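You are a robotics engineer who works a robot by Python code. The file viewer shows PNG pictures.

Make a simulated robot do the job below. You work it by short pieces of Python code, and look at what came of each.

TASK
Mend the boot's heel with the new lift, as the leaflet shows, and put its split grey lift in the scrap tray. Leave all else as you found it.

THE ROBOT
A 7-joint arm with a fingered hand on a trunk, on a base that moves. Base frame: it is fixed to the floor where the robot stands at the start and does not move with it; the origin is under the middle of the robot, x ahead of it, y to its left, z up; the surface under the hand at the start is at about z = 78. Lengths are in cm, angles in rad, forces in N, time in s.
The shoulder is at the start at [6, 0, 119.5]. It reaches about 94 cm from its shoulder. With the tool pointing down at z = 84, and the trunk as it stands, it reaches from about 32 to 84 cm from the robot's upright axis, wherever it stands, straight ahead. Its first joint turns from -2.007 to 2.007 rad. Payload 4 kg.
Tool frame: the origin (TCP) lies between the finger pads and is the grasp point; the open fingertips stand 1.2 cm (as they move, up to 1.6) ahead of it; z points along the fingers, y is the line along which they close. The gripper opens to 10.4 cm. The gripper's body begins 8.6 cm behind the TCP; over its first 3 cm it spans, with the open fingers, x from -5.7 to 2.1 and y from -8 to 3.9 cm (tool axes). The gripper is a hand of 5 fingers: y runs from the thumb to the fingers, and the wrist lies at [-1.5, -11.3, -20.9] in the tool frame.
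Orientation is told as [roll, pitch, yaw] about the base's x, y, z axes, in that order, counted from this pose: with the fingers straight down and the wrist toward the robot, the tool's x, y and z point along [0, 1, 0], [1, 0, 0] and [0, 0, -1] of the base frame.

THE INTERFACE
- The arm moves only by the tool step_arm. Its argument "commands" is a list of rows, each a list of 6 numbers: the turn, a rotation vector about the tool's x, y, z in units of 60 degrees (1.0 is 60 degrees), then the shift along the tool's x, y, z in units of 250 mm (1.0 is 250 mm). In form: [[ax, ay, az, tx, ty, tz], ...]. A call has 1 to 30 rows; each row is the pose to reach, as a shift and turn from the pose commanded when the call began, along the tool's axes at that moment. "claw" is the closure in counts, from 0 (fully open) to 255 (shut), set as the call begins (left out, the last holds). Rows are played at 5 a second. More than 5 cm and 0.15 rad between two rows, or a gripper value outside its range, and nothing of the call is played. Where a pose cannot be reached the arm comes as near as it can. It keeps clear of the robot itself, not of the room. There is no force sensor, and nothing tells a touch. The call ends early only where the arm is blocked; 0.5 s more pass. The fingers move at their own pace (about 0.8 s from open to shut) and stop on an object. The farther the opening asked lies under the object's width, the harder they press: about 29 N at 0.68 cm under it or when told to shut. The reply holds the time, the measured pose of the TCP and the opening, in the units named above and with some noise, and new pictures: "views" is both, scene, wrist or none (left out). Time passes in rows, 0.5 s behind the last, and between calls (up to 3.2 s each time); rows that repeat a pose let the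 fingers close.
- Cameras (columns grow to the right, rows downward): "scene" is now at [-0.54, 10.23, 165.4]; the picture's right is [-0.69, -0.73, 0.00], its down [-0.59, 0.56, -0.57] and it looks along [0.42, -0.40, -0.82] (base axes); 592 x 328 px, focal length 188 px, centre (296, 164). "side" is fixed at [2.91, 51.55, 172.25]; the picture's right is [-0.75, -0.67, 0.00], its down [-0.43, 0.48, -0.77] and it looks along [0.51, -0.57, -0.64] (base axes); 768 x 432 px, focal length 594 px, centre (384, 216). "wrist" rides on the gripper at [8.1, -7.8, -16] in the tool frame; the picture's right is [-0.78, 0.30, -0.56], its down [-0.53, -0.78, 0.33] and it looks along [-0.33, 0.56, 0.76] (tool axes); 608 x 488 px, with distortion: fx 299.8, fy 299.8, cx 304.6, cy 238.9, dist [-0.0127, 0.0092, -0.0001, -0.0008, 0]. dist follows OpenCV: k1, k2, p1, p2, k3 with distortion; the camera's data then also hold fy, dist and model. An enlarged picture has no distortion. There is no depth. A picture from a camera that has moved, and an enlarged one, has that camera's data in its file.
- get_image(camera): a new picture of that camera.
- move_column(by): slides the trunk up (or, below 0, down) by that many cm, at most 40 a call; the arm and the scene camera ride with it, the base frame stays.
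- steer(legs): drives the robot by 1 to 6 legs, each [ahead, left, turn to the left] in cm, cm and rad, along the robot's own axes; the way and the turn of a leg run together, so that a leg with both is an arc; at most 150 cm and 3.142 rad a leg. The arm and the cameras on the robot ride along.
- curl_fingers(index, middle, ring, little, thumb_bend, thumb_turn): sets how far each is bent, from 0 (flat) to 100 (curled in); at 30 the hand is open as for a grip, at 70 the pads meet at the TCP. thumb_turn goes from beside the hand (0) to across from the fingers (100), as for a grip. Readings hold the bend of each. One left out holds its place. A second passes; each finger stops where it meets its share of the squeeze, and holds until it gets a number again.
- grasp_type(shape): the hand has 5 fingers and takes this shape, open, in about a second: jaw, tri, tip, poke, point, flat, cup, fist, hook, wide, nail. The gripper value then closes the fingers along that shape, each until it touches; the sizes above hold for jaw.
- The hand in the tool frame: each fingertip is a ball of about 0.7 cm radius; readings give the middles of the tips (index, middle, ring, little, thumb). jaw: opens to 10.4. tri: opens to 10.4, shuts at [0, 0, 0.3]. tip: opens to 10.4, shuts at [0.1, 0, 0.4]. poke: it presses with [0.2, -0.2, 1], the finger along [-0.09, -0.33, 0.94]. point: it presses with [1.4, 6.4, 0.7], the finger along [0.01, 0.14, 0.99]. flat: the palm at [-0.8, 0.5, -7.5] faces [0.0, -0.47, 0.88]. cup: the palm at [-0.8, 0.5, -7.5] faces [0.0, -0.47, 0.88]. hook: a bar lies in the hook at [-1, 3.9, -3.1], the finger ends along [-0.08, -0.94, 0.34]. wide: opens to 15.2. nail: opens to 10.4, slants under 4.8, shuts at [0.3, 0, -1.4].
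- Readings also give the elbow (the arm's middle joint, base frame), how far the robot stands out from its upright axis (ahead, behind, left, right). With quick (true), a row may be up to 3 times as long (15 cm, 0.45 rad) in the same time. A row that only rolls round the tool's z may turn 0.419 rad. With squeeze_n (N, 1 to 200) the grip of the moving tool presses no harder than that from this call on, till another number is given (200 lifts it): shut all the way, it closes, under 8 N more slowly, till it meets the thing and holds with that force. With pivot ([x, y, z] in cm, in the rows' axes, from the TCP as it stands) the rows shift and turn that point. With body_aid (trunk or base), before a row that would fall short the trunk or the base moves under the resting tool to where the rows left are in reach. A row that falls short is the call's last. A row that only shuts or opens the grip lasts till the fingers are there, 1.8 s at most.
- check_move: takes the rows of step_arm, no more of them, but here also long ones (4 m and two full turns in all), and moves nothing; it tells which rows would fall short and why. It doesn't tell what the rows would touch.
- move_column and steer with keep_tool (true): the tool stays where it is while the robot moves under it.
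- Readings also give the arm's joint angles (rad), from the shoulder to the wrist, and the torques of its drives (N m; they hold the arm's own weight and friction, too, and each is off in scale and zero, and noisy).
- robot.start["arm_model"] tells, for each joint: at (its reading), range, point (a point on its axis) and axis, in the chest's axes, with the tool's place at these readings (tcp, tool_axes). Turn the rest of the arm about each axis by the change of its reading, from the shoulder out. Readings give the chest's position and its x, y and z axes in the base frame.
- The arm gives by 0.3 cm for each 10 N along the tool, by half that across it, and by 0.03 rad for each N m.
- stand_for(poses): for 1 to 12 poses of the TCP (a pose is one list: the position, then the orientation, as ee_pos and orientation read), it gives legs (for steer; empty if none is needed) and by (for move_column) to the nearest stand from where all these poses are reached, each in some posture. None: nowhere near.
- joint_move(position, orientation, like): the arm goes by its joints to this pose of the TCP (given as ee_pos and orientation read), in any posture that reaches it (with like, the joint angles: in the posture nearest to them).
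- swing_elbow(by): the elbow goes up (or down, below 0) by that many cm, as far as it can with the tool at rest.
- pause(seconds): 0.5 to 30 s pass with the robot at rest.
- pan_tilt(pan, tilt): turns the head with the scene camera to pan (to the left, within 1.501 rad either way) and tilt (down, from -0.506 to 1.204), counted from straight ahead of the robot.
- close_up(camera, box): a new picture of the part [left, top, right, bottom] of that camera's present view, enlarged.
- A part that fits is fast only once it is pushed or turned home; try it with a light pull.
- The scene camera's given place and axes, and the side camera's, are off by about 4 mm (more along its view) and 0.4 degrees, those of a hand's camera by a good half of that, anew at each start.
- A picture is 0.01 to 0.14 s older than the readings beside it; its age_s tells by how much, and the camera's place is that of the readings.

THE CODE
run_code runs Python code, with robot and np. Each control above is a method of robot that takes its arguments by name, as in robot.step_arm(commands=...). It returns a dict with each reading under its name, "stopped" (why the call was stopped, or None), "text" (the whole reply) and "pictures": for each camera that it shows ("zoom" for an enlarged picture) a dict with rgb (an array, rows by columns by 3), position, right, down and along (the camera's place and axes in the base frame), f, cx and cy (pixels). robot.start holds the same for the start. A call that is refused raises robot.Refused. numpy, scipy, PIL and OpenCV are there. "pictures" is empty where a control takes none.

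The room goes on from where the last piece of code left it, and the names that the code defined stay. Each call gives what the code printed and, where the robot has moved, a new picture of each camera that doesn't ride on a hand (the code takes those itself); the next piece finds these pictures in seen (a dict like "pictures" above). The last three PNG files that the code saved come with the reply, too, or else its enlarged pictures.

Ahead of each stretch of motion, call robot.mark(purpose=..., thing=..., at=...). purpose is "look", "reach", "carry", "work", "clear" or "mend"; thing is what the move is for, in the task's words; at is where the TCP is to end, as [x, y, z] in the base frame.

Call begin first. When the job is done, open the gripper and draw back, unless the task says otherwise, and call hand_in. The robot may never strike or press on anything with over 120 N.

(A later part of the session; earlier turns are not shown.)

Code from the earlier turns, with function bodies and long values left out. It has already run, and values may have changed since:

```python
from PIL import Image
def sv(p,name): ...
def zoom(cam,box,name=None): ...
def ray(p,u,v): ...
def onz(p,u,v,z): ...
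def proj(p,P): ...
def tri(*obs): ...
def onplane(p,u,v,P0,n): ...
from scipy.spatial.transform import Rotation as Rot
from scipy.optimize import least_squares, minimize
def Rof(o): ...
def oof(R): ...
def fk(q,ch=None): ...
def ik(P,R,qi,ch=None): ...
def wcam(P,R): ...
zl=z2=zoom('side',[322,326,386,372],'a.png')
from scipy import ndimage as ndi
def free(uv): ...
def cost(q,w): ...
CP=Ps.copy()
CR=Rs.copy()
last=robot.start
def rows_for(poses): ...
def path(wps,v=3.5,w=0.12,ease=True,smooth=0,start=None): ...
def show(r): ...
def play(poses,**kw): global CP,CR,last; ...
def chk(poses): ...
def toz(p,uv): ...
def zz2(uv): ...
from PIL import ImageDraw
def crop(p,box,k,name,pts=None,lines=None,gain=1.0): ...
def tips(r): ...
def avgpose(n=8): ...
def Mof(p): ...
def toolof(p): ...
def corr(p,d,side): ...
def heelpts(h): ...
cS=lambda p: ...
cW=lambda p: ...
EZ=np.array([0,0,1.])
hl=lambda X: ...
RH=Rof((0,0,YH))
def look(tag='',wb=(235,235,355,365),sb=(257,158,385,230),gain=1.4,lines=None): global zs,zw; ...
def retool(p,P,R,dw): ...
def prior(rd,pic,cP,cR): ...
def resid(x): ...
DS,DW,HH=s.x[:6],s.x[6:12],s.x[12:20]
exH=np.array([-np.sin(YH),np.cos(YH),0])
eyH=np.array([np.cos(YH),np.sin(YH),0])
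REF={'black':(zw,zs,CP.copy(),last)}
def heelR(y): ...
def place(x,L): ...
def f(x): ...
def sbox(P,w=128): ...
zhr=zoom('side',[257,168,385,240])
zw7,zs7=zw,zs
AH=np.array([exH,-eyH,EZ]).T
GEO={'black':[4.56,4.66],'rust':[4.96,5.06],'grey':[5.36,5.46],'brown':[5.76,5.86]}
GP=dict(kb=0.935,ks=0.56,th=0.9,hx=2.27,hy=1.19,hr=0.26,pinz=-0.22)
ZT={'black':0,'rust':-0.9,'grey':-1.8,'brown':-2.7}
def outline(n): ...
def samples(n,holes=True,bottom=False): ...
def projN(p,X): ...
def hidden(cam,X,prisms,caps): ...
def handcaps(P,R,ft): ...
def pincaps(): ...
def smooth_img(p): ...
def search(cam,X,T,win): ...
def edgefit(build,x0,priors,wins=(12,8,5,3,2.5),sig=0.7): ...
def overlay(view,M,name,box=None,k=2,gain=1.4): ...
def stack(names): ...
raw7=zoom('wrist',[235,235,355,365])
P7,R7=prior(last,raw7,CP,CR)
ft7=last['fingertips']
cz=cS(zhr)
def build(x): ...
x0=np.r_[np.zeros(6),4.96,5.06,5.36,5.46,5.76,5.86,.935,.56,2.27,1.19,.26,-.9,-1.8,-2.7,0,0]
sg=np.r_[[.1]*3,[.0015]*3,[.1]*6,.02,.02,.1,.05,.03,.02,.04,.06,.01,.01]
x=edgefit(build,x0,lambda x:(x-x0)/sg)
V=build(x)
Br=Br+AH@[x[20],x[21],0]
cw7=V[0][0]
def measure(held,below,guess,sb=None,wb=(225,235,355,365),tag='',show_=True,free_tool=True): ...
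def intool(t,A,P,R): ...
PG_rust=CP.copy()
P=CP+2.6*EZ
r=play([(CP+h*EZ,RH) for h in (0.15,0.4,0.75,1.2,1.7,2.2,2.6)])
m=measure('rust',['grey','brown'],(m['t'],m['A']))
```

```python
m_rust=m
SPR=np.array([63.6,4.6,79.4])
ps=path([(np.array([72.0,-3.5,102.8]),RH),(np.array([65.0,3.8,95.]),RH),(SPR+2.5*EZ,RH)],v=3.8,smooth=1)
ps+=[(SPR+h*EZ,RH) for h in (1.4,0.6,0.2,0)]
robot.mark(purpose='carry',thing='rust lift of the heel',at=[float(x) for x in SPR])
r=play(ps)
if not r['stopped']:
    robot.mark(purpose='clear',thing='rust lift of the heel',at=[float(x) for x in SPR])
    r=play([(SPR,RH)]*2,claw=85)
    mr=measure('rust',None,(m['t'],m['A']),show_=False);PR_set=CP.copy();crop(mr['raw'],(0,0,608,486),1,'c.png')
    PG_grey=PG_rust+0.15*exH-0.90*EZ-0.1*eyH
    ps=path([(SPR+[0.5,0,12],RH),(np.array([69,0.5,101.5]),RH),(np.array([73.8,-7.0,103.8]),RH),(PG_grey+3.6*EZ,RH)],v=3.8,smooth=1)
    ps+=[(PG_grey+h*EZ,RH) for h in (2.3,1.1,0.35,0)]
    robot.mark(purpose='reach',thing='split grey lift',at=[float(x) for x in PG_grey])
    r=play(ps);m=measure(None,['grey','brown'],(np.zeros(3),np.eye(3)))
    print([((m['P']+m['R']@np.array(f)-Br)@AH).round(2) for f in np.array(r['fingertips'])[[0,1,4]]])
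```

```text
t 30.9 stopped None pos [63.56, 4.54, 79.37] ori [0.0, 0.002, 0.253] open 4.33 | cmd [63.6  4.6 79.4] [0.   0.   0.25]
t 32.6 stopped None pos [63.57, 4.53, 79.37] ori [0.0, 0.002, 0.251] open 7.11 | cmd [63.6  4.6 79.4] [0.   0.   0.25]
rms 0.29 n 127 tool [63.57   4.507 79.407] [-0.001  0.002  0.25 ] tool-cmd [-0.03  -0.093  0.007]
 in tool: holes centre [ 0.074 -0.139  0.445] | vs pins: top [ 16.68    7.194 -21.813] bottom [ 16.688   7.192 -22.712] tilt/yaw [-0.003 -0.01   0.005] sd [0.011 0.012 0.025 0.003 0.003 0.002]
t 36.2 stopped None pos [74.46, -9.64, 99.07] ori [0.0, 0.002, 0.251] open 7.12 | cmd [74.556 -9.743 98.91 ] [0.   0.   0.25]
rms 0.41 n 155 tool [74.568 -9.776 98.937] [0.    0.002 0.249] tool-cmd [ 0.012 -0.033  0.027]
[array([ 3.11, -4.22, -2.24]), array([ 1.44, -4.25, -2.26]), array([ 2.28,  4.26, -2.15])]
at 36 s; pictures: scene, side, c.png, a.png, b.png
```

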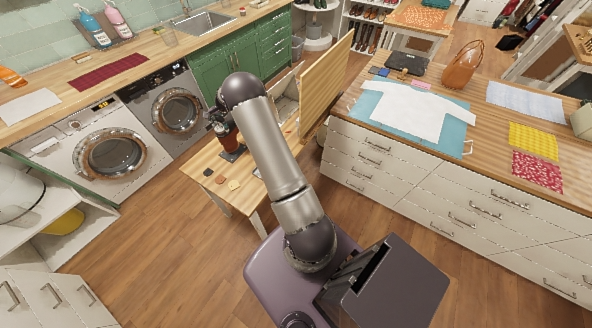

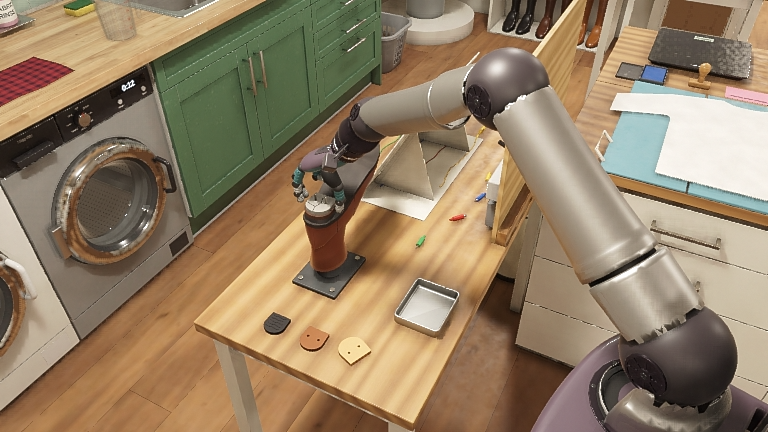

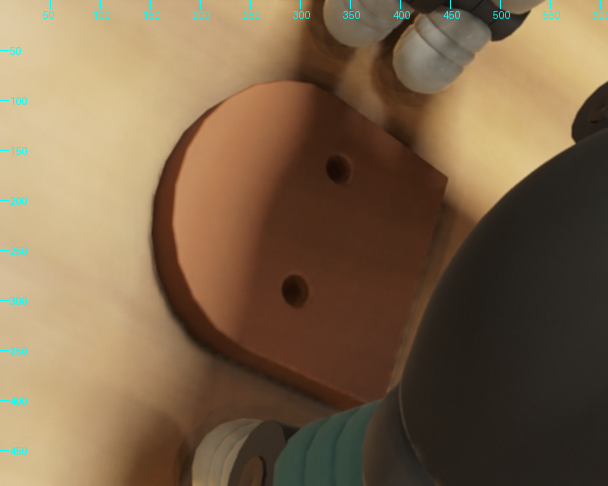

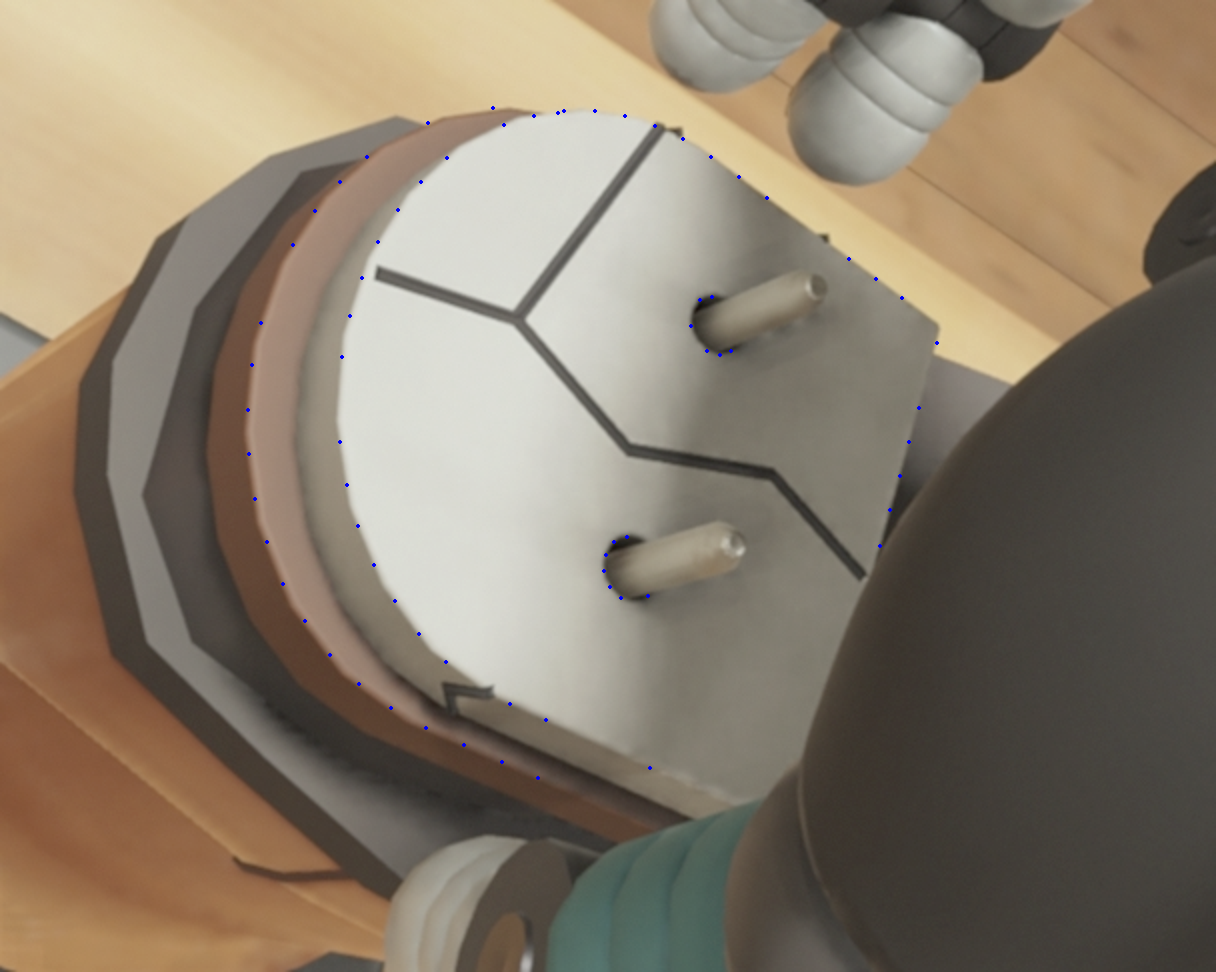

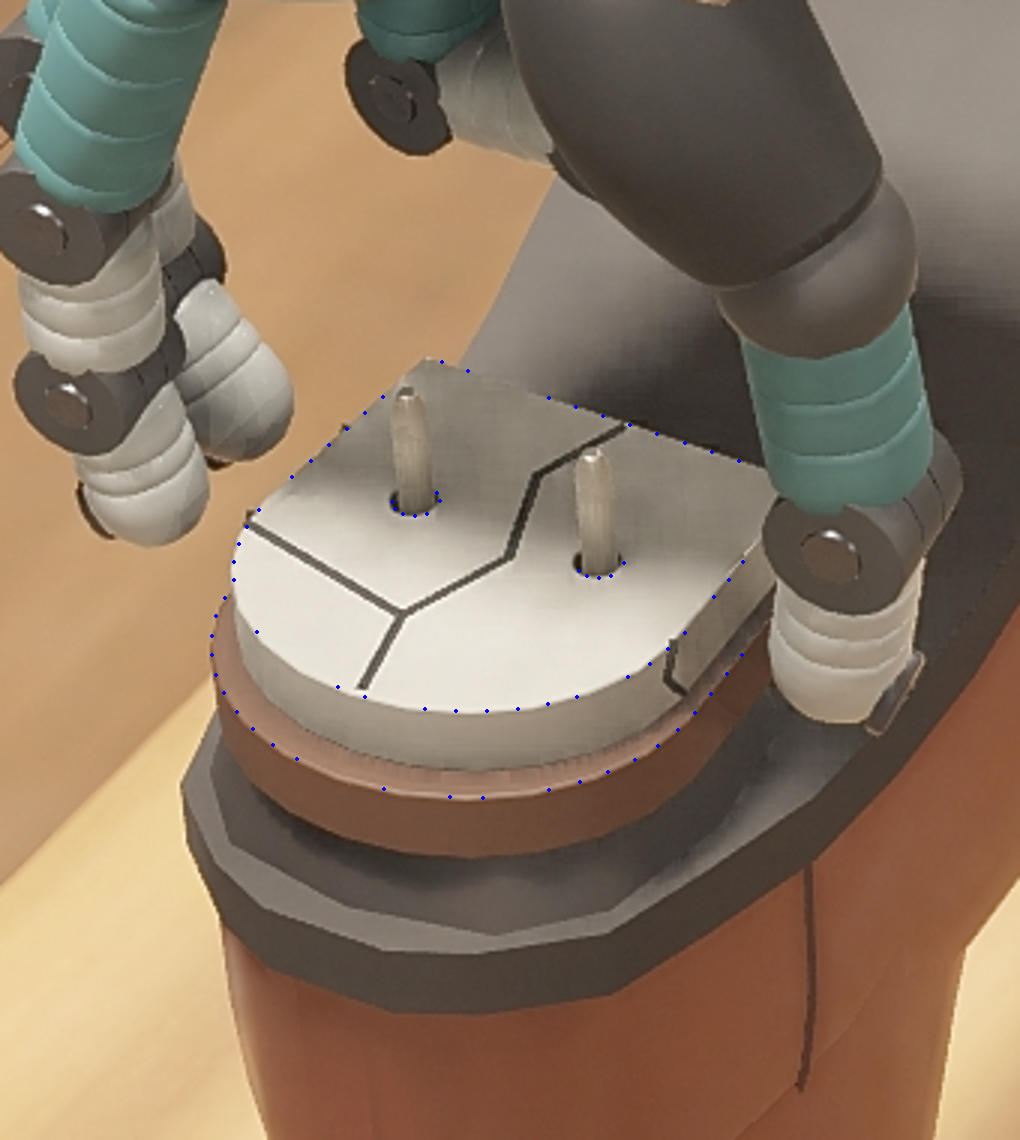

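```python
m_pins=m
robot.mark(purpose='reach',thing='split grey lift',at=[float(x) for x in CP])
r=play([(CP+0.03*EZ,RH)]*3,claw=255,squeeze_n=8);print(r['fingertips'])
m=measure('grey',['brown'],intool(Br+ZT['grey']*EZ,AH,m_pins['P'],CR),show_=False);REF['grey']=m
P=CP+3.6*EZ
robot.mark(purpose='work',thing='split grey lift',at=[float(x) for x in P])
r=play([(CP+h*EZ,RH) for h in (0.15,0.45,0.9,1.45,2.0,2.6,3.2,3.6)]);print(r['fingertips'],r['joint torques'])
m=measure('grey',['brown'],(m['t'],m['A']))
```

```text
t 38.3 stopped None pos [74.62, -9.76, 98.98] ori [0.0, 0.0, 0.251] open 4.76 | cmd [74.556 -9.743 98.94 ] [0.   0.   0.25]
[[0.91, 3.12, 0.38], [-0.87, 2.99, 0.33], [-2.49, -0.72, -6.19], [-3.54, -0.8, -6.77], [0.08, -3.33, 0.29]]
rms 0.32 n 132 tool [74.63  -9.747 98.941] [-0.001  0.001  0.25 ] tool-cmd [ 0.074 -0.004  0.001]
 in tool: holes centre [-0.043 -0.145  0.049] | vs pins: top [ 0.005  0.035 -1.882] bottom [ 0.001  0.036 -2.782] tilt/yaw [ 0.001  0.004 -0.003] sd [0.009 0.011 0.022 0.003 0.003 0.003]
t 40.4 stopped None pos [74.55, -9.75, 102.51] ori [0.0, 0.002, 0.251] open 4.76 | cmd [ 74.556  -9.743 102.54 ] [0.   0.   0.25]
[[0.91, 3.12, 0.38], [-0.87, 2.99, 0.33], [-2.49, -0.53, -6.53], [-3.73, -0.67, -7.12], [0.08, -3.33, 0.29]] [-0.14, -14.82, 0.06, -7.95, 0.2, -0.36, 0.1]
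rms 0.53 n 151 tool [ 74.533  -9.729 102.521] [0.    0.002 0.25 ] tool-cmd [-0.023  0.014 -0.019]
 in tool: holes centre [-0.043 -0.145  0.049] | vs pins: top [0.047 0.124 1.698] bottom [0.044 0.127 0.798] tilt/yaw [ 0.003  0.003 -0.003] sd [0.014 0.019 0.034 0.004 0.004 0.004]
at 40 s; pictures: scene, side, a.png, b.png
```

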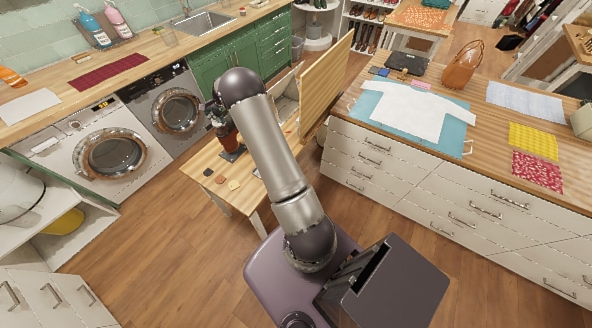

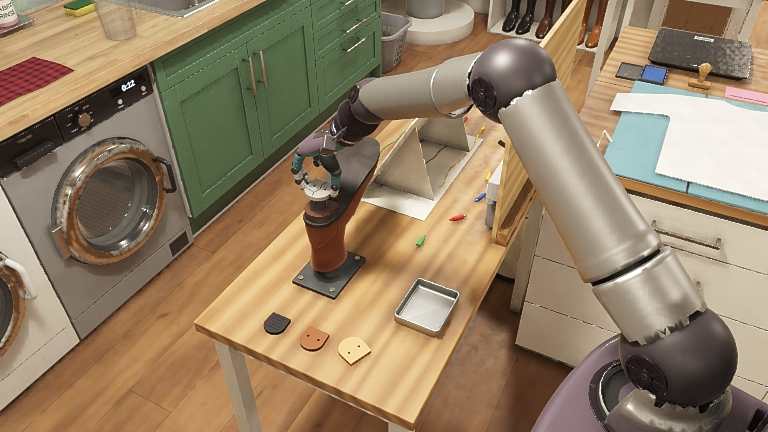

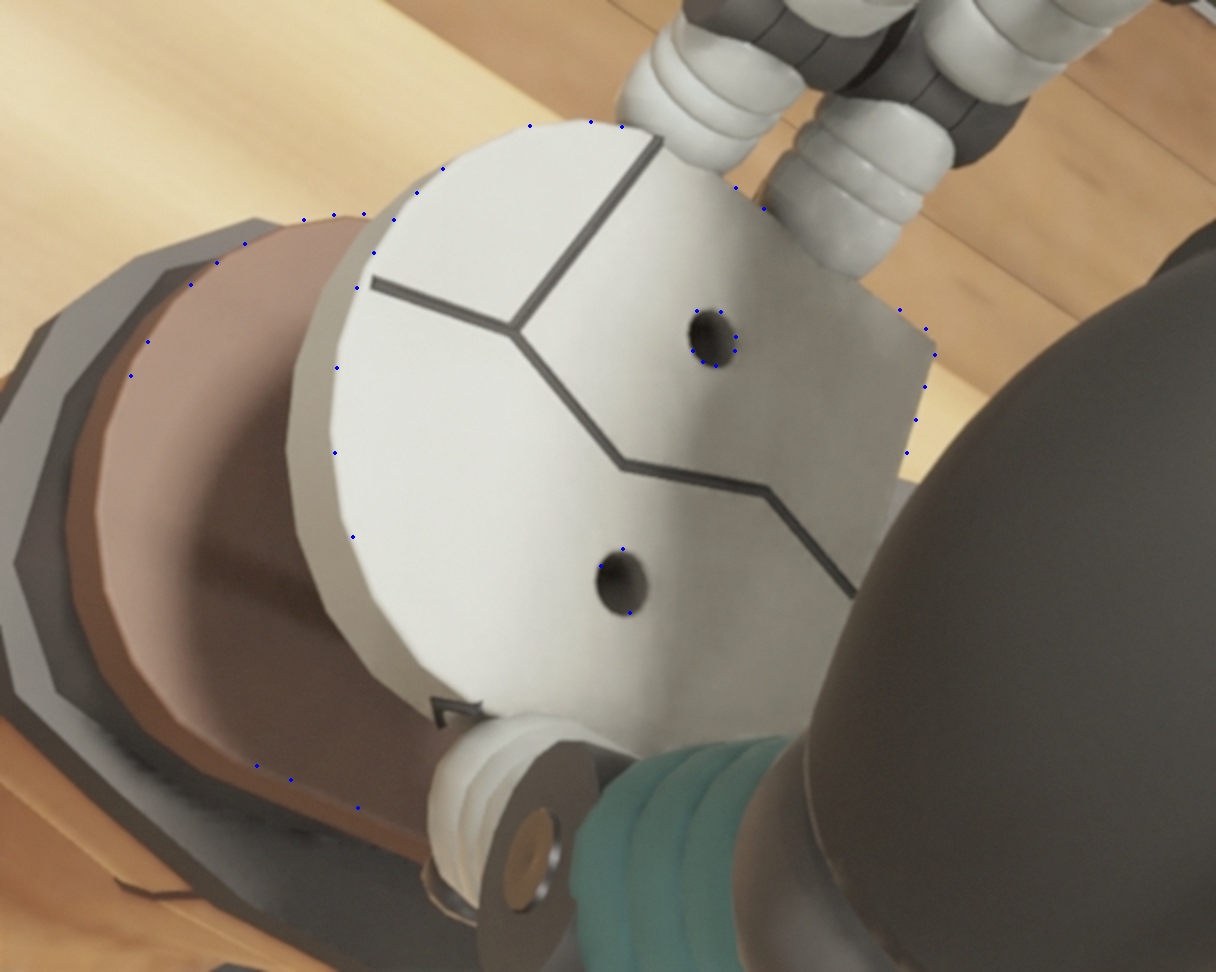

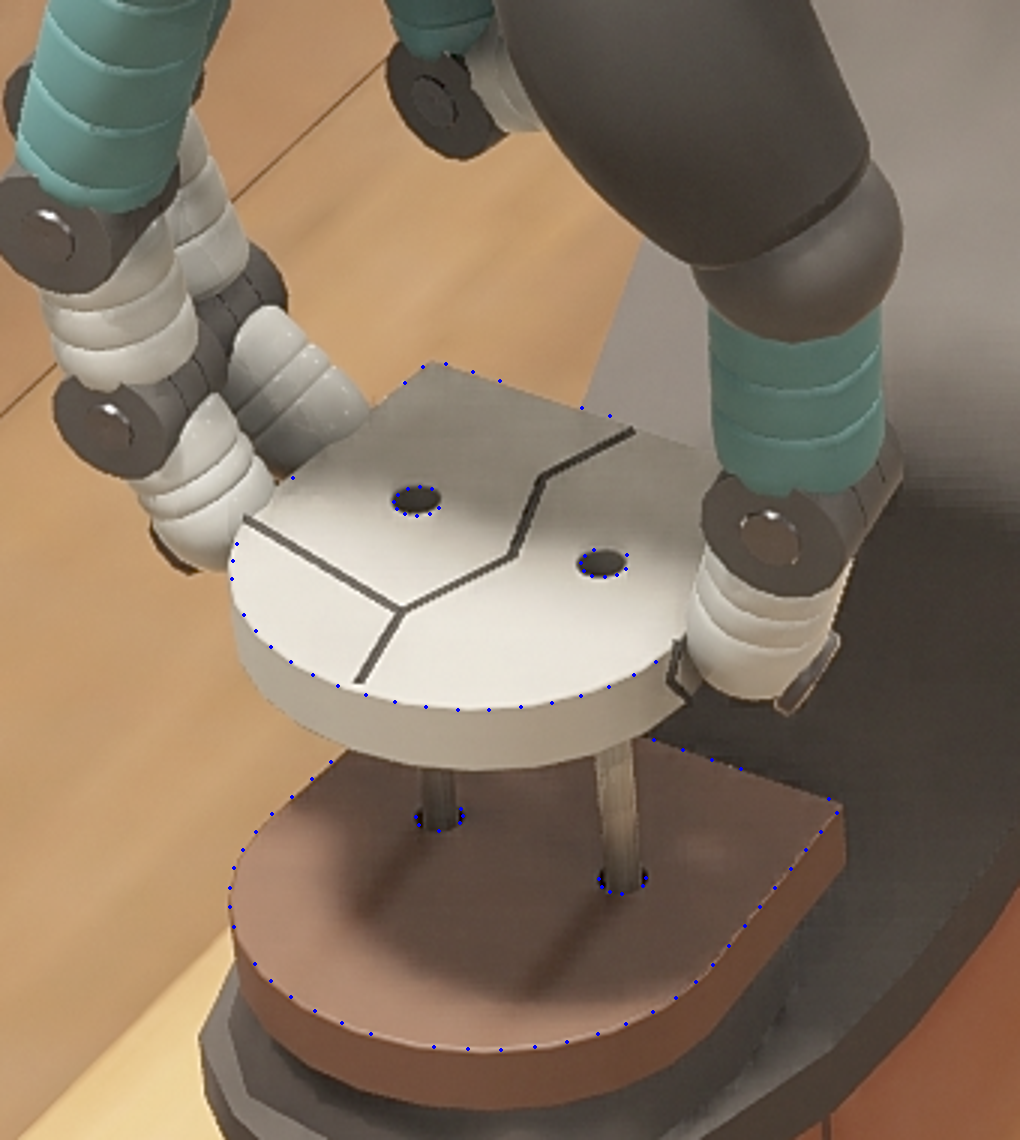

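```python
_ls=least_squares
def least_squares(f,x,**kw):
    x=np.array(x,float)
    if 'bounds' in kw: return _ls(f,x,**kw)
    s=_ls(lambda d:f(x+d),np.zeros(len(x)),**kw);s.x=x+s.x;return s
m=measure('grey',['brown'],(m['t'],m['A']),show_=False)
zt=cS(zoom('side',[364,268,492,340]));zn=cS(zoom('side',[290,314,418,386]))
def flat(p,y): return (np.array(p,float),Rot.from_euler('z',y).as_matrix())
def fitflat(name,cams,p0,y0,zs=0.02):
    b=lambda x:[(c,[(name,flat(x[:3],x[3]),True,False)],caps) for c,caps in cams]
    x0=np.r_[p0,y0];x=edgefit(b,x0,lambda x:(x-x0)/[1,1,zs,.2],wins=(20,14,9,5,3,2.5));print(name,x,edgefit.rms,edgefit.n);return x,b(x)
a,b=onz(cS(zl),354,355,78.96),onz(cS(zl),546,228,78.96);print(a,b,np.linalg.norm(a-b))
xn,V=fitflat('new',[(zn,[])],(a+b)/2,np.arctan2(-(a-b)[0],(a-b)[1]));overlay(V[0],edgefit.M[0],'a.png',(250,100,520,330),3,gain=1)
crop(zt,(150,30,620,432),2,'b.png',gain=1)
```

```text
rms 0.38 n 185 tool [ 74.619  -9.739 102.481] [-0.     0.002  0.25 ] tool-cmd [ 0.064  0.004 -0.059]
 in tool: holes centre [-0.026 -0.182  0.043] | vs pins: top [0.033 0.08  1.664] bottom [0.043 0.072 0.764] tilt/yaw [-0.009 -0.012 -0.009] sd [0.009 0.011 0.022 0.003 0.003 0.002]
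[53.572  4.025 78.96 ] [52.836 -0.888 78.96 ] 4.9675810653114425
new [53.196  1.568 78.954 -0.147] 0.35731119987624543 77
at 40 s; pictures: a.png, b.png
```

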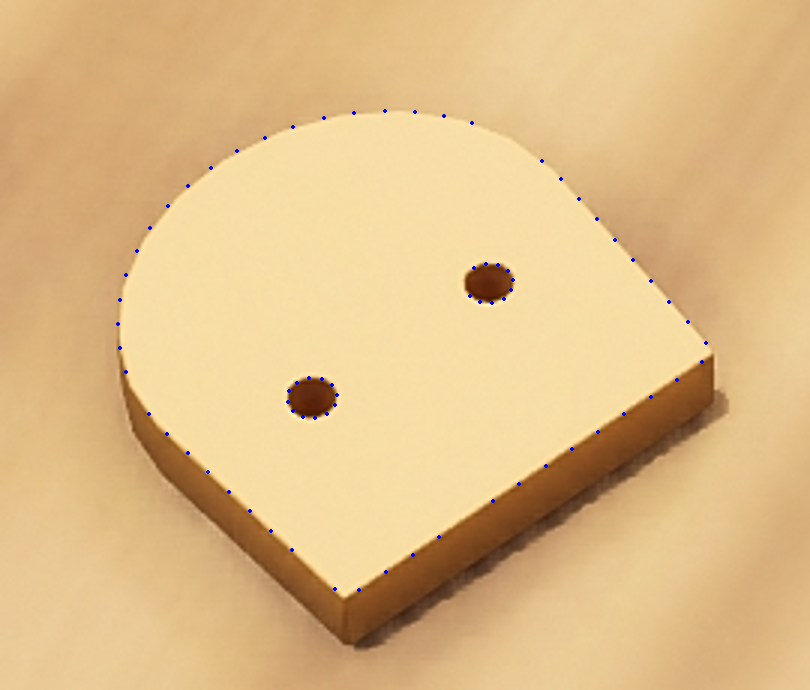

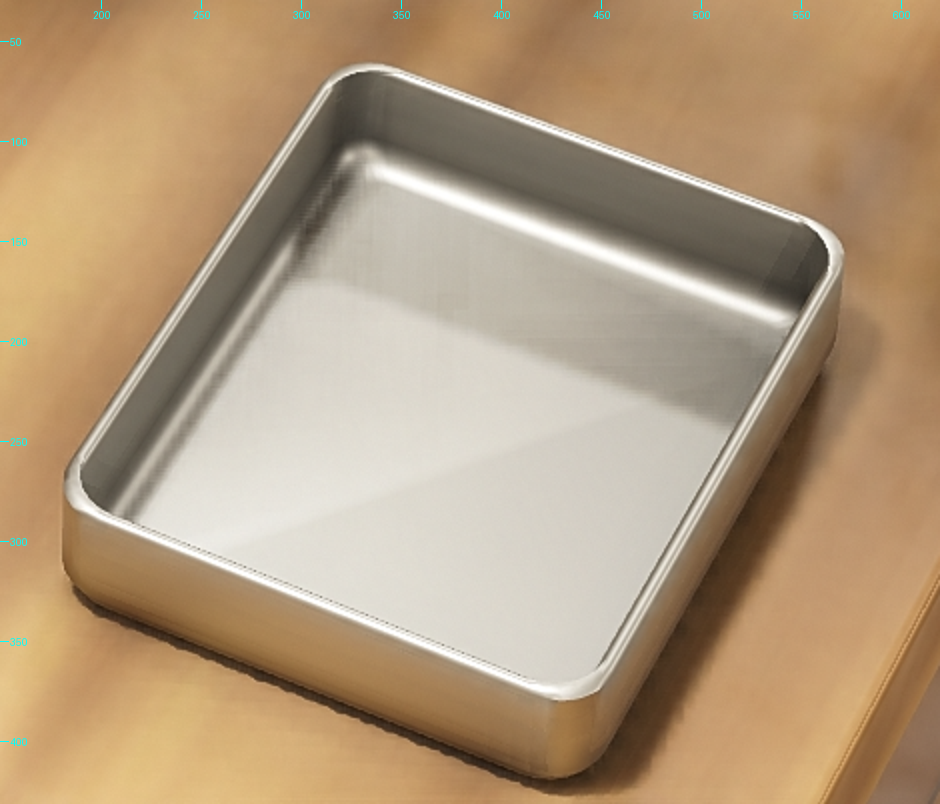

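```python
tc=np.array([onz(zt,*k,80.55) for k in [(325,58),(572,149),(440,384),(181,275)]]);print(tc,np.linalg.norm(np.roll(tc,-1,0)-tc,axis=1))
TC=tc.mean(0);dl=(tc[0]+tc[1]-tc[2]-tc[3]);YT=np.arctan2(dl[1],dl[0]);print(TC,YT)
RT=Rof((0,0,YT));PT_=TC-0.35*RT[:,1]-0.35*RT[:,0];PT_[2]=79.55
Ry=lambda y:Rof((0,0,y))
ps=path([(np.array([67.5,-11.5,102.8]),Ry(0.0)),(np.array([55.5,-15.5,96.]),Ry(-0.75)),(PT_+5.5*EZ,RT)],v=3.6,w=0.135,smooth=1)
ps+=[(PT_+h*EZ,RT) for h in (3.6,2.0,0.9,0.3,0)]
print(len(ps));chk(ps)
YN=xn[3]-np.pi/2;RN=Ry(YN);PN=np.r_[xn[:2],79.25]+2.33*RN[:,0]
ps2=path([(PT_+7*EZ,RT),(PN+6*EZ,RN),(PN,RN)],start=(PT_,RT));chk([ps[-1]]+ps2)
q=np.array(last['joint angles'])
for p_,R_ in ps+ps2:
    q,e=ik(p_,R_,q);print(p_.round(1),q.round(2),round(e,2),fk(q)[2][3].round(0))
```

```text
[[ 57.575 -20.928  80.55 ]
 [ 48.334 -23.266  80.55 ]
 [ 45.344 -11.913  80.55 ]
 [ 54.714  -9.768  80.55 ]] [ 9.532 11.74   9.612 11.521]
[ 51.491 -16.469  80.55 ] -1.3165231673522613
19
every row is in reach
fingertips at the last pose, as now bent (base frame): [[52.7, -19.0, 79.2], [50.9, -19.4, 79.2], [48.5, -16.4, 86.1], [47.3, -16.6, 86.7], [50.2, -13.0, 79.3]]
every row is in reach
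fingertips at the last pose, as now bent (base frame): [[55.9, -2.0, 78.9], [54.2, -1.6, 78.9], [53.1, 2.1, 85.8], [51.9, 2.3, 86.4], [56.0, 4.5, 79.0]]
[ 73.  -10.1 102.6] [ 0.22  0.91 -0.05  1.18  0.62  0.53 -0.9 ] 0.0 [ 33.  -6. 141.]
[ 70.6 -10.7 102.7] [ 0.21  0.84 -0.07  1.31  0.64  0.45 -0.86] 0.0 [ 31.  -5. 143.]
[ 67.8 -11.5 102.5] [ 0.18  0.77 -0.11  1.45  0.67  0.35 -0.8 ] 0.0 [ 30.  -4. 145.]
[ 65.4 -12.2 101.6] [ 0.13  0.73 -0.17  1.57  0.7   0.26 -0.71] 0.0 [ 29.  -3. 145.]
[ 63.3 -12.9 100.4] [ 0.07  0.72 -0.24  1.65  0.74  0.18 -0.62] 0.0 [ 29.  -1. 146.]
[ 61.2 -13.6  99.2] [-0.01  0.72 -0.33  1.73  0.78  0.12 -0.53] 0.0 [ 29.   0. 146.]
[ 59.2 -14.3  98.1] [-0.1   0.73 -0.43  1.79  0.84  0.07 -0.44] 0.0 [ 29.   2. 145.]
[ 57.1 -14.9  96.8] [-0.2   0.77 -0.53  1.84  0.91  0.05 -0.34] 0.0 [ 30.   5. 145.]
[ 55.4 -15.4  95.1] [-0.29  0.83 -0.64  1.88  0.98  0.05 -0.24] 0.0 [ 31.   8. 143.]
[ 54.2 -15.7  92.9] [-0.39  0.94 -0.74  1.88  1.06  0.08 -0.1 ] 0.0 [ 32.  11. 140.]
[ 53.2 -15.9  90.3] [-0.49  1.08 -0.84  1.87  1.11  0.15  0.08] 0.0 [ 33.  15. 136.]
[ 52.3 -16.   88. ] [-0.57  1.23 -0.93  1.84  1.13  0.24  0.29] 0.0 [ 34.  18. 131.]
[ 51.5 -16.1  86.2] [-0.61  1.34 -0.97  1.82  1.12  0.32  0.45] 0.0 [ 34.  19. 128.]
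[ 51.1 -16.2  85. ] [-0.62  1.38 -0.98  1.81  1.13  0.35  0.52] 0.0 [ 34.  20. 126.]
[ 51.1 -16.2  83.1] [-0.61  1.42 -0.95  1.78  1.15  0.32  0.53] 0.0 [ 34.  20. 125.]
[ 51.1 -16.2  81.6] [-0.59  1.45 -0.93  1.76  1.16  0.3   0.53] 0.0 [ 35.  19. 124.]
[ 51.1 -16.2  80.4] [-0.59  1.47 -0.91  1.75  1.17  0.29  0.54] 0.0 [ 35.  19. 123.]
[ 51.1 -16.2  79.8] [-0.58  1.48 -0.9   1.74  1.18  0.28  0.54] 0.0 [ 35.  19. 123.]
[ 51.1 -16.2  79.6] [-0.58  1.49 -0.9   1.73  1.18  0.28  0.55] 0.0 [ 35.  19. 122.]
[ 51.1 -16.2  80.7] [-0.59  1.46 -0.91  1.75  1.17  0.29  0.54] 0.0 [ 35.  19. 123.]
[ 51.1 -16.2  83.3] [-0.61  1.42 -0.95  1.79  1.15  0.32  0.53] 0.0 [ 34.  20. 125.]
[ 51.1 -16.1  86.5] [-0.64  1.36 -1.01  1.82  1.11  0.38  0.53] 0.0 [ 33.  20. 127.]
[ 51.9 -12.9  86.3] [-0.75  1.45 -1.09  1.77  1.05  0.53  0.77] 0.0 [ 31.  24. 124.]
[52.7 -9.6 86.1] [-0.83  1.52 -1.15  1.71  1.    0.67  0.97] 0.0 [ 29.  26. 121.]
[53.6 -6.3 85.8] [-0.89  1.56 -1.19  1.64  0.95  0.81  1.15] 0.0 [ 28.  27. 120.]
[54.4 -3.1 85.6] [-0.92  1.59 -1.21  1.55  0.92  0.94  1.31] 0.0 [ 27.  28. 119.]
[55.2  0.2 85.3] [-0.94  1.62 -1.23  1.46  0.89  1.06  1.46] 0.0 [ 27.  28. 118.]
[55.5  1.2 83. ] [-0.93  1.66 -1.22  1.4   0.9   1.08  1.53] 0.0 [ 27.  28. 116.]
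[55.5  1.2 80.4] [-0.92  1.7  -1.19  1.36  0.92  1.06  1.56] 0.0 [ 27.  28. 115.]
[55.5  1.2 79.2] [-0.91  1.73 -1.18  1.34  0.93  1.05  1.57] 0.0 [ 27.  27. 114.]
at 40 s; pictures: scene, side
```

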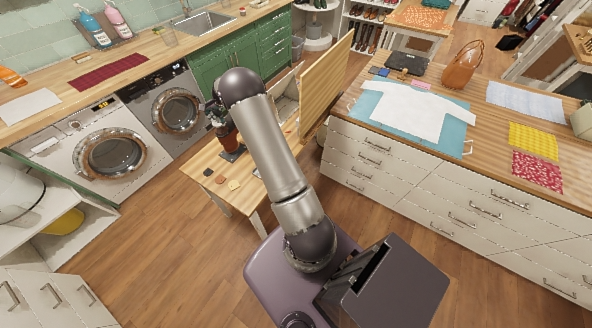

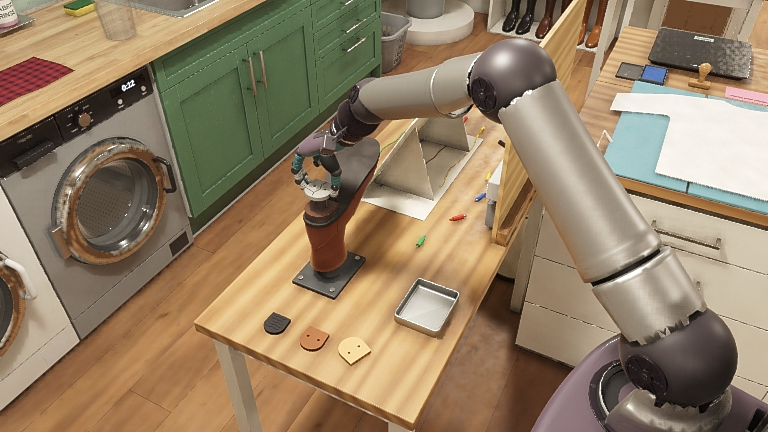

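```python
robot.mark(purpose='carry',thing='split grey lift to the scrap tray',at=[float(x) for x in PT_])
r=play(ps,views='wrist');print(r['joint angles'],r['elbow'])
z=zoom('wrist',[170,190,400,420],'a.png')
zb_=zoom('side',[257,168,385,240],'b.png')
```

```text
t 44.6 stopped None pos [50.97, -16.26, 79.82] ori [0.002, -0.001, -1.317] open 4.74 | cmd [ 51.065 -16.218  79.55 ] [ 0.     0.    -1.317]
[-0.588, 1.491, -0.908, 1.744, 1.222, 0.283, 0.513] [34.93, 19.35, 122.07]
at 45 s; pictures: scene, side, a.png, b.png
```

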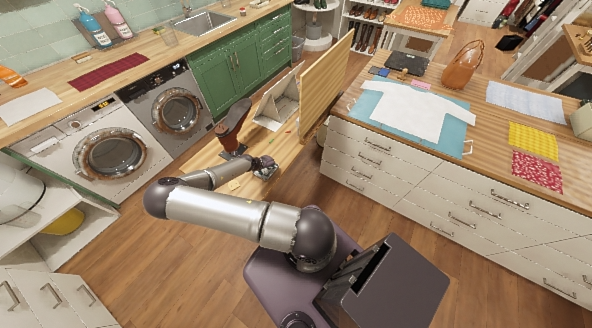

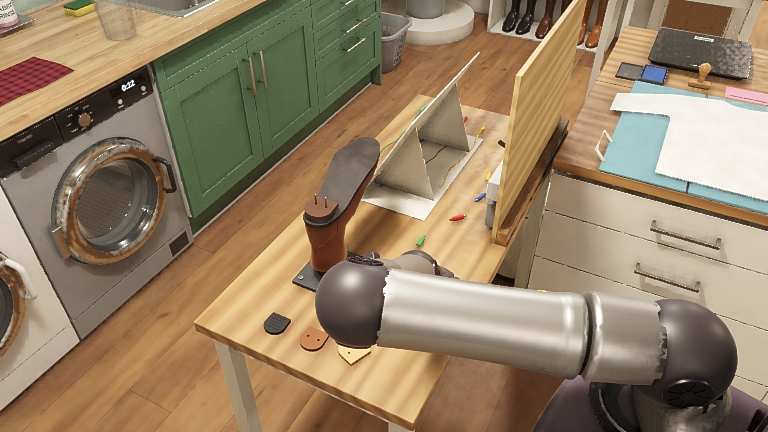

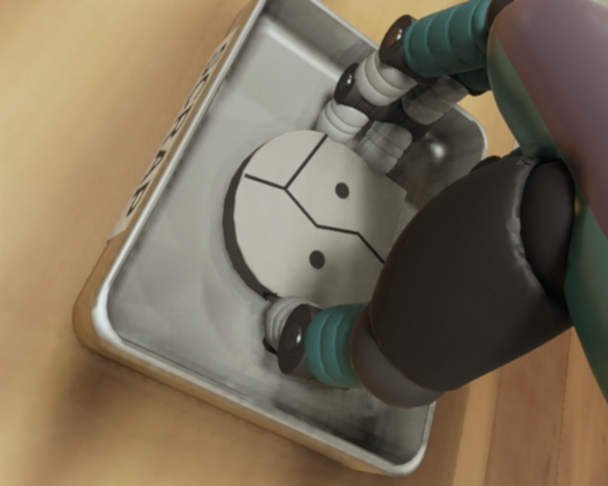

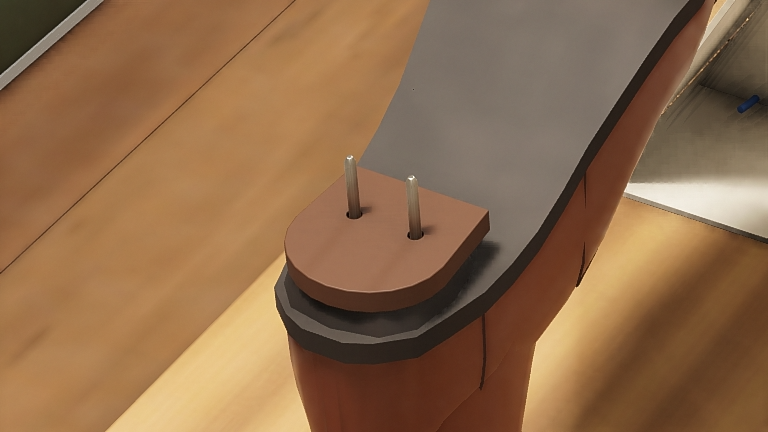

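```python
robot.mark(purpose='clear',thing='split grey lift',at=[float(x) for x in CP])
r=play([(CP+0.1*EZ,CR)]*2,claw=97)
ps=path([(PT_+5.5*EZ,RT),((PT_+PN)/2+6.2*EZ,Ry((YT+YN)/2)),(PN+4.5*EZ,RN),(PN+2.2*EZ,RN)],v=3.0,w=0.12,smooth=1)
print([p.round(1) for p,_ in ps])
robot.mark(purpose='reach',thing='new lift',at=[float(x) for x in PN+2.2*EZ])
r=play(ps,claw=86,views='wrist');sv(r['pictures']['wrist'],'c.png')
def fit_wrist_flat(name,p0,y0,wb=(205,235,345,375)):
    raw=zoom('wrist',list(wb));Pp,Rp=prior(last,raw,CP,CR);cam=retool(raw,Pp,Rp,DW);smooth_img(cam)
    L,T=samples(name);g=np.sqrt(sum(ndi.gaussian_gradient_magnitude(cam['_g'][...,c],1.0)**2 for c in range(3)));g=ndi.gaussian_filter(np.minimum(g,0.02),2)
    best=(-1,0)
    for dx in np.arange(-.6,.61,.06):
        for dy in np.arange(-.6,.61,.06):
            t,A=flat(np.array(p0)+[dx,dy,0],y0);uv=projN(cam,t+L@A.T);sc=ndi.map_coordinates(g,[uv[:,1],uv[:,0]],order=1).sum()
            if sc>best[0]: best=(sc,t)
    caps=handcaps(Pp,Rp,last['fingertips']);b=lambda x:[(cam,[(name,flat(x[:3],x[3]),True,False)],caps)]
    x0=np.r_[best[1],y0];x=edgefit(b,x0,lambda x:(x-x0)/[1,1,.3,.2],wins=(8,6,4,2.5));print(name,x,edgefit.rms,edgefit.n,'tool',Pp,'cmd',CP)
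    overlay(b(x)[0],edgefit.M[0],'a.png',gain=1);return x,Pp,Rp
xn2,Pp,Rp=fit_wrist_flat('new',xn[:3],xn[3])
```

```text
t 45.6 stopped None pos [50.96, -16.23, 79.82] ori [0.002, -0.001, -1.317] open 6.58 | cmd [ 51.065 -16.218  79.65 ] [ 0.     0.    -1.317]
[array([ 51.1, -16.2,  80.9]), array([ 51.1, -16.1,  82.8]), array([ 51.3, -15.2,  84.5]), array([ 51.9, -13. ,  85.3]), array([ 52.6, -10.3,  85.4]), array([53.3, -7.6, 85.4]), array([53.9, -4.9, 85. ]), array([54.6, -2.2, 84.5]), array([55.2, -0. , 83.7]), array([55.5,  1. , 82.6]), array([55.5,  1.2, 81.4])]
t 48.5 stopped None pos [55.59, 1.25, 81.54] ori [0.006, -0.003, -1.715] open 7.13 | cmd [55.501  1.226 81.45 ] [ 0.     0.    -1.718]
new [53.256  1.835 79.014 -0.145] 0.3122123513634887 72 tool [55.494  1.251 81.537] cmd [55.501  1.226 81.45 ]
at 48 s; pictures: scene, side, c.png, a.png
```

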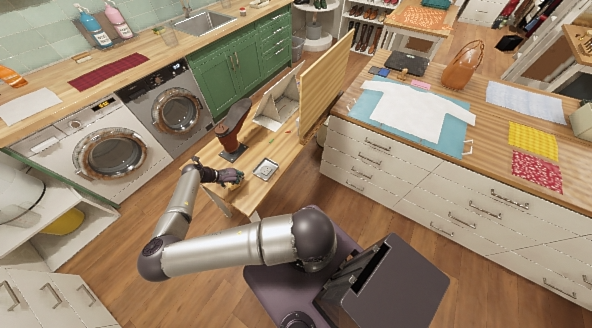

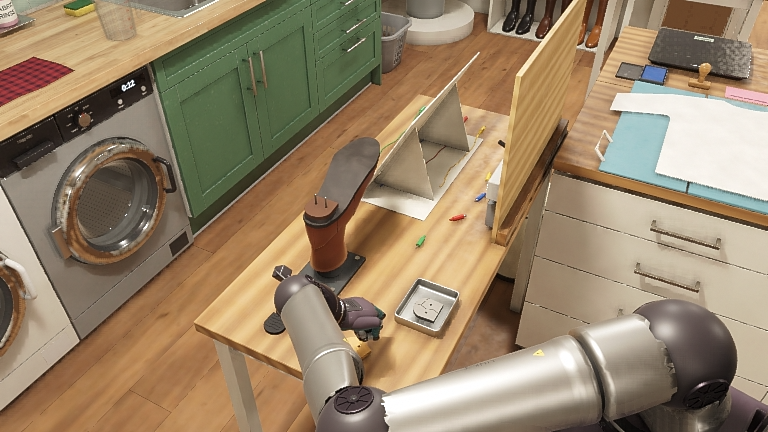

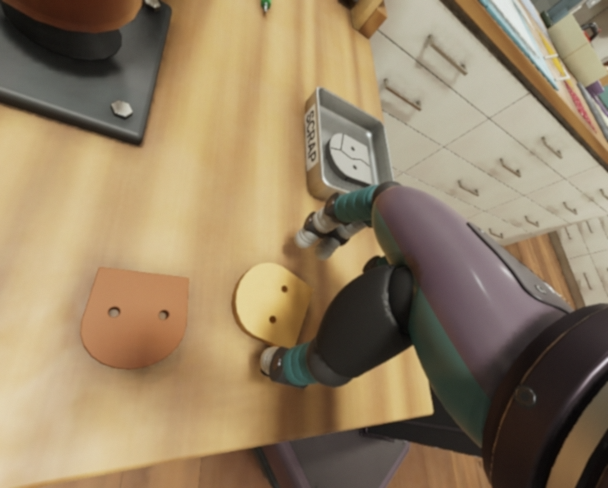

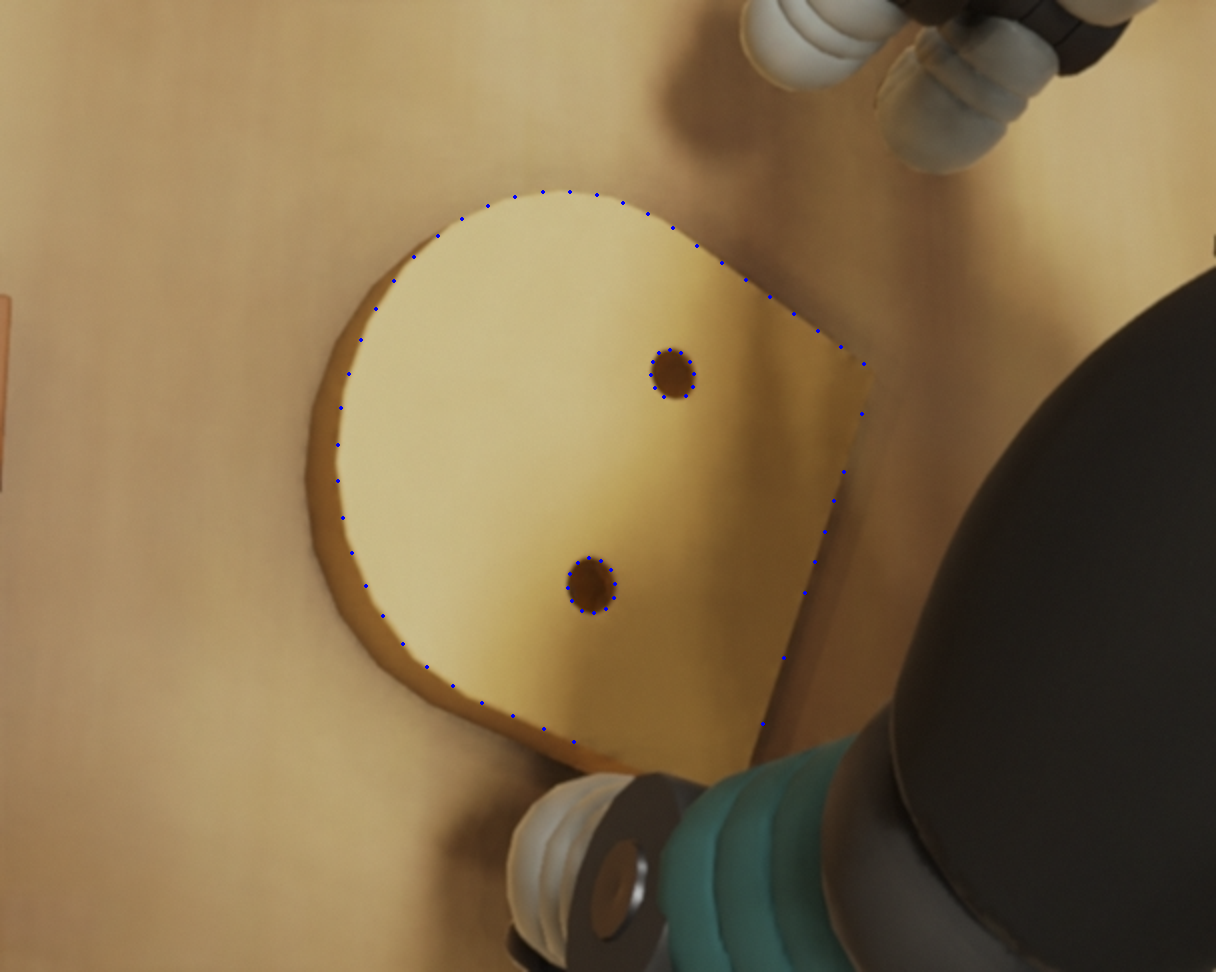

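```python
YN=xn2[3]-np.pi/2;RN=Ry(YN)
PN=np.r_[xn2[:2],79.07]+2.33*RN[:,0]+0.08*RN[:,1]
robot.mark(purpose='reach',thing='new lift',at=[float(x) for x in PN])
r=play([(PN+h*EZ,RN) for h in (1.5,0.6,0.15,0)])
r=play([(PN,RN)]*3,claw=255,squeeze_n=8);print(r['fingertips'])
def held_wrist(name,guess,wb=(225,235,355,365),img='a.png'):
    raw=zoom('wrist',list(wb));I=np.eye(3);cam=retool(raw,np.zeros(3),I,DW);smooth_img(cam);caps=handcaps(np.zeros(3),I,last['fingertips'])
    def state(x):
        t,A=guess;c=np.array([2.3,0,0]);A2=Rot.from_rotvec(x[3:]).as_matrix()@A;return t+A@c-A2@c+x[:3],A2
    b=lambda x:[(cam,[(name,state(x),True,False)],caps)]
    x=edgefit(b,np.zeros(6),lambda x:x/[.4,.4,.3,.06,.06,.06],wins=(16,12,8,5,3,2.5));t,A=state(x)
    print('held: holes centre',t+A@[GP['hx'],0,0],'rot',Rot.from_matrix(A@(RH.T@AH).T).as_rotvec(),edgefit.rms,edgefit.n,edgefit.sd)
    overlay(b(x)[0],edgefit.M[0],img,gain=1.2);return t,A
g=held_wrist('new',intool(*flat(xn2[:3],xn2[3]),CP+[0,0,.08],CR))
```

```text
t 49.6 stopped None pos [55.6, 1.49, 79.13] ori [0.002, 0.0, -1.718] open 7.14 | cmd [55.55   1.419 79.07 ] [ 0.     0.    -1.716]
t 51.1 stopped None pos [55.63, 1.45, 79.13] ori [0.003, -0.002, -1.717] open 4.91 | cmd [55.55   1.419 79.07 ] [ 0.     0.    -1.716]
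[[0.86, 2.89, 0.54], [-0.89, 2.76, 0.37], [-2.52, -0.7, -5.41], [-3.58, -0.75, -6.17], [0.04, -3.68, 0.31]]
held: holes centre [-0.12  -0.493  0.211] rot [-0.006 -0.004 -0.011] 0.29815742165290426 56 [0.012 0.013 0.027 0.004 0.004 0.003]
at 51 s; pictures: scene, side, a.png
```

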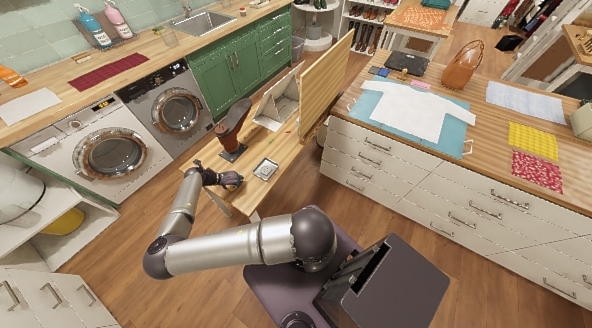

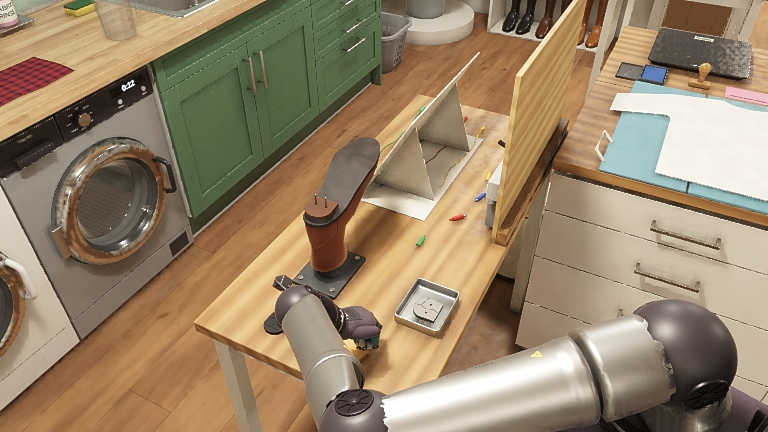

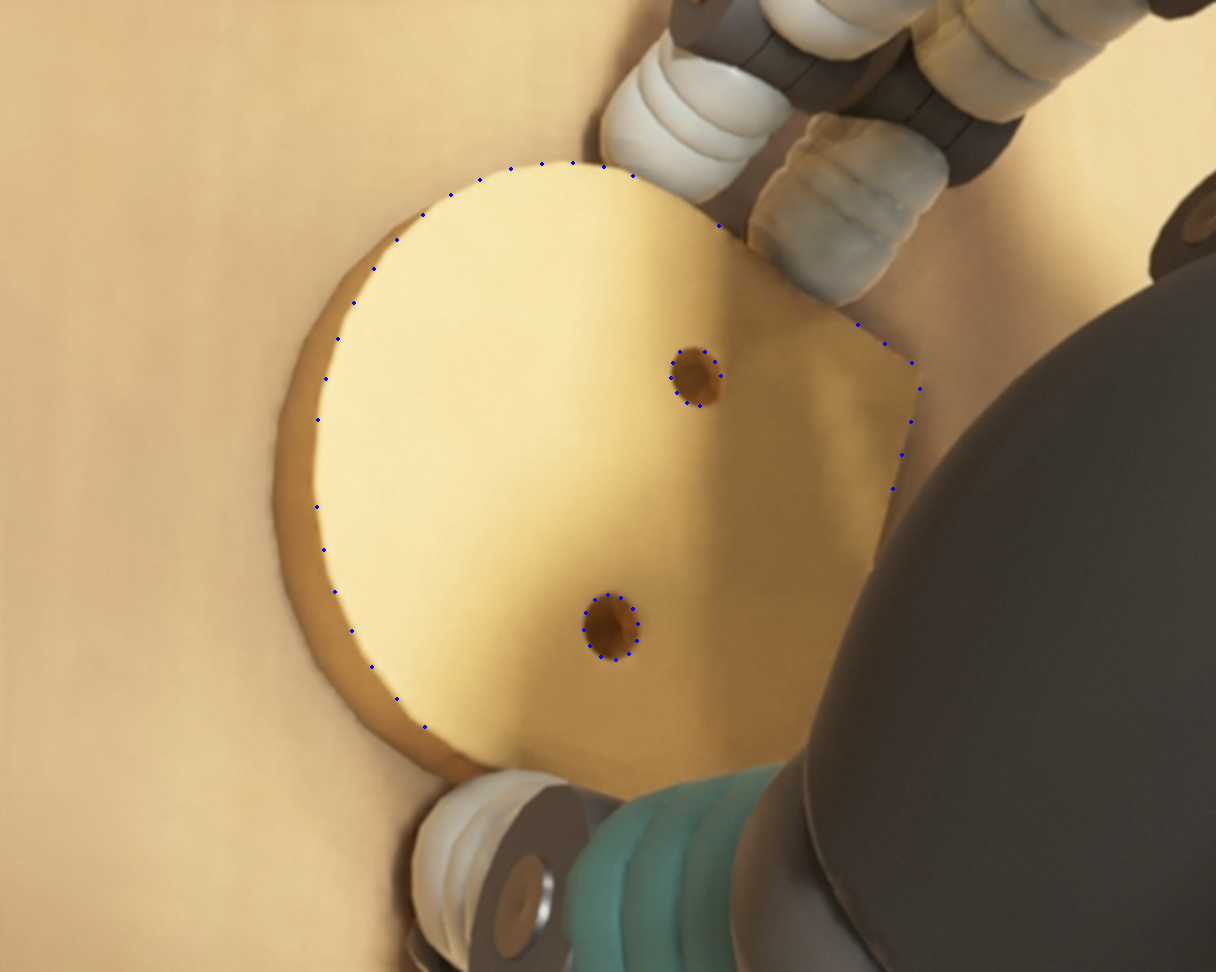

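```python
robot.mark(purpose='carry',thing='new lift',at=[float(x) for x in PN+3*EZ])
r=play([(PN+h*EZ,RN) for h in (0.1,0.5,1.2,2.1,3.0)]);print(r['fingertips'])
g=held_wrist('new',g)
```

```text
t 52.7 stopped None pos [55.44, 1.5, 82.11] ori [0.003, 0.0, -1.717] open 4.53 | cmd [55.55   1.419 82.07 ] [ 0.     0.    -1.716]
[[0.88, 2.79, 0.39], [-0.89, 2.76, 0.37], [-2.47, -0.65, -6.55], [-3.74, -0.48, -6.94], [-0.06, -3.43, 0.29]]
held: holes centre [-0.114 -0.412  0.185] rot [-0.003 -0.004 -0.013] 0.2935899940625409 53 [0.013 0.015 0.031 0.005 0.004 0.003]
at 53 s; pictures: scene, side, a.png
```

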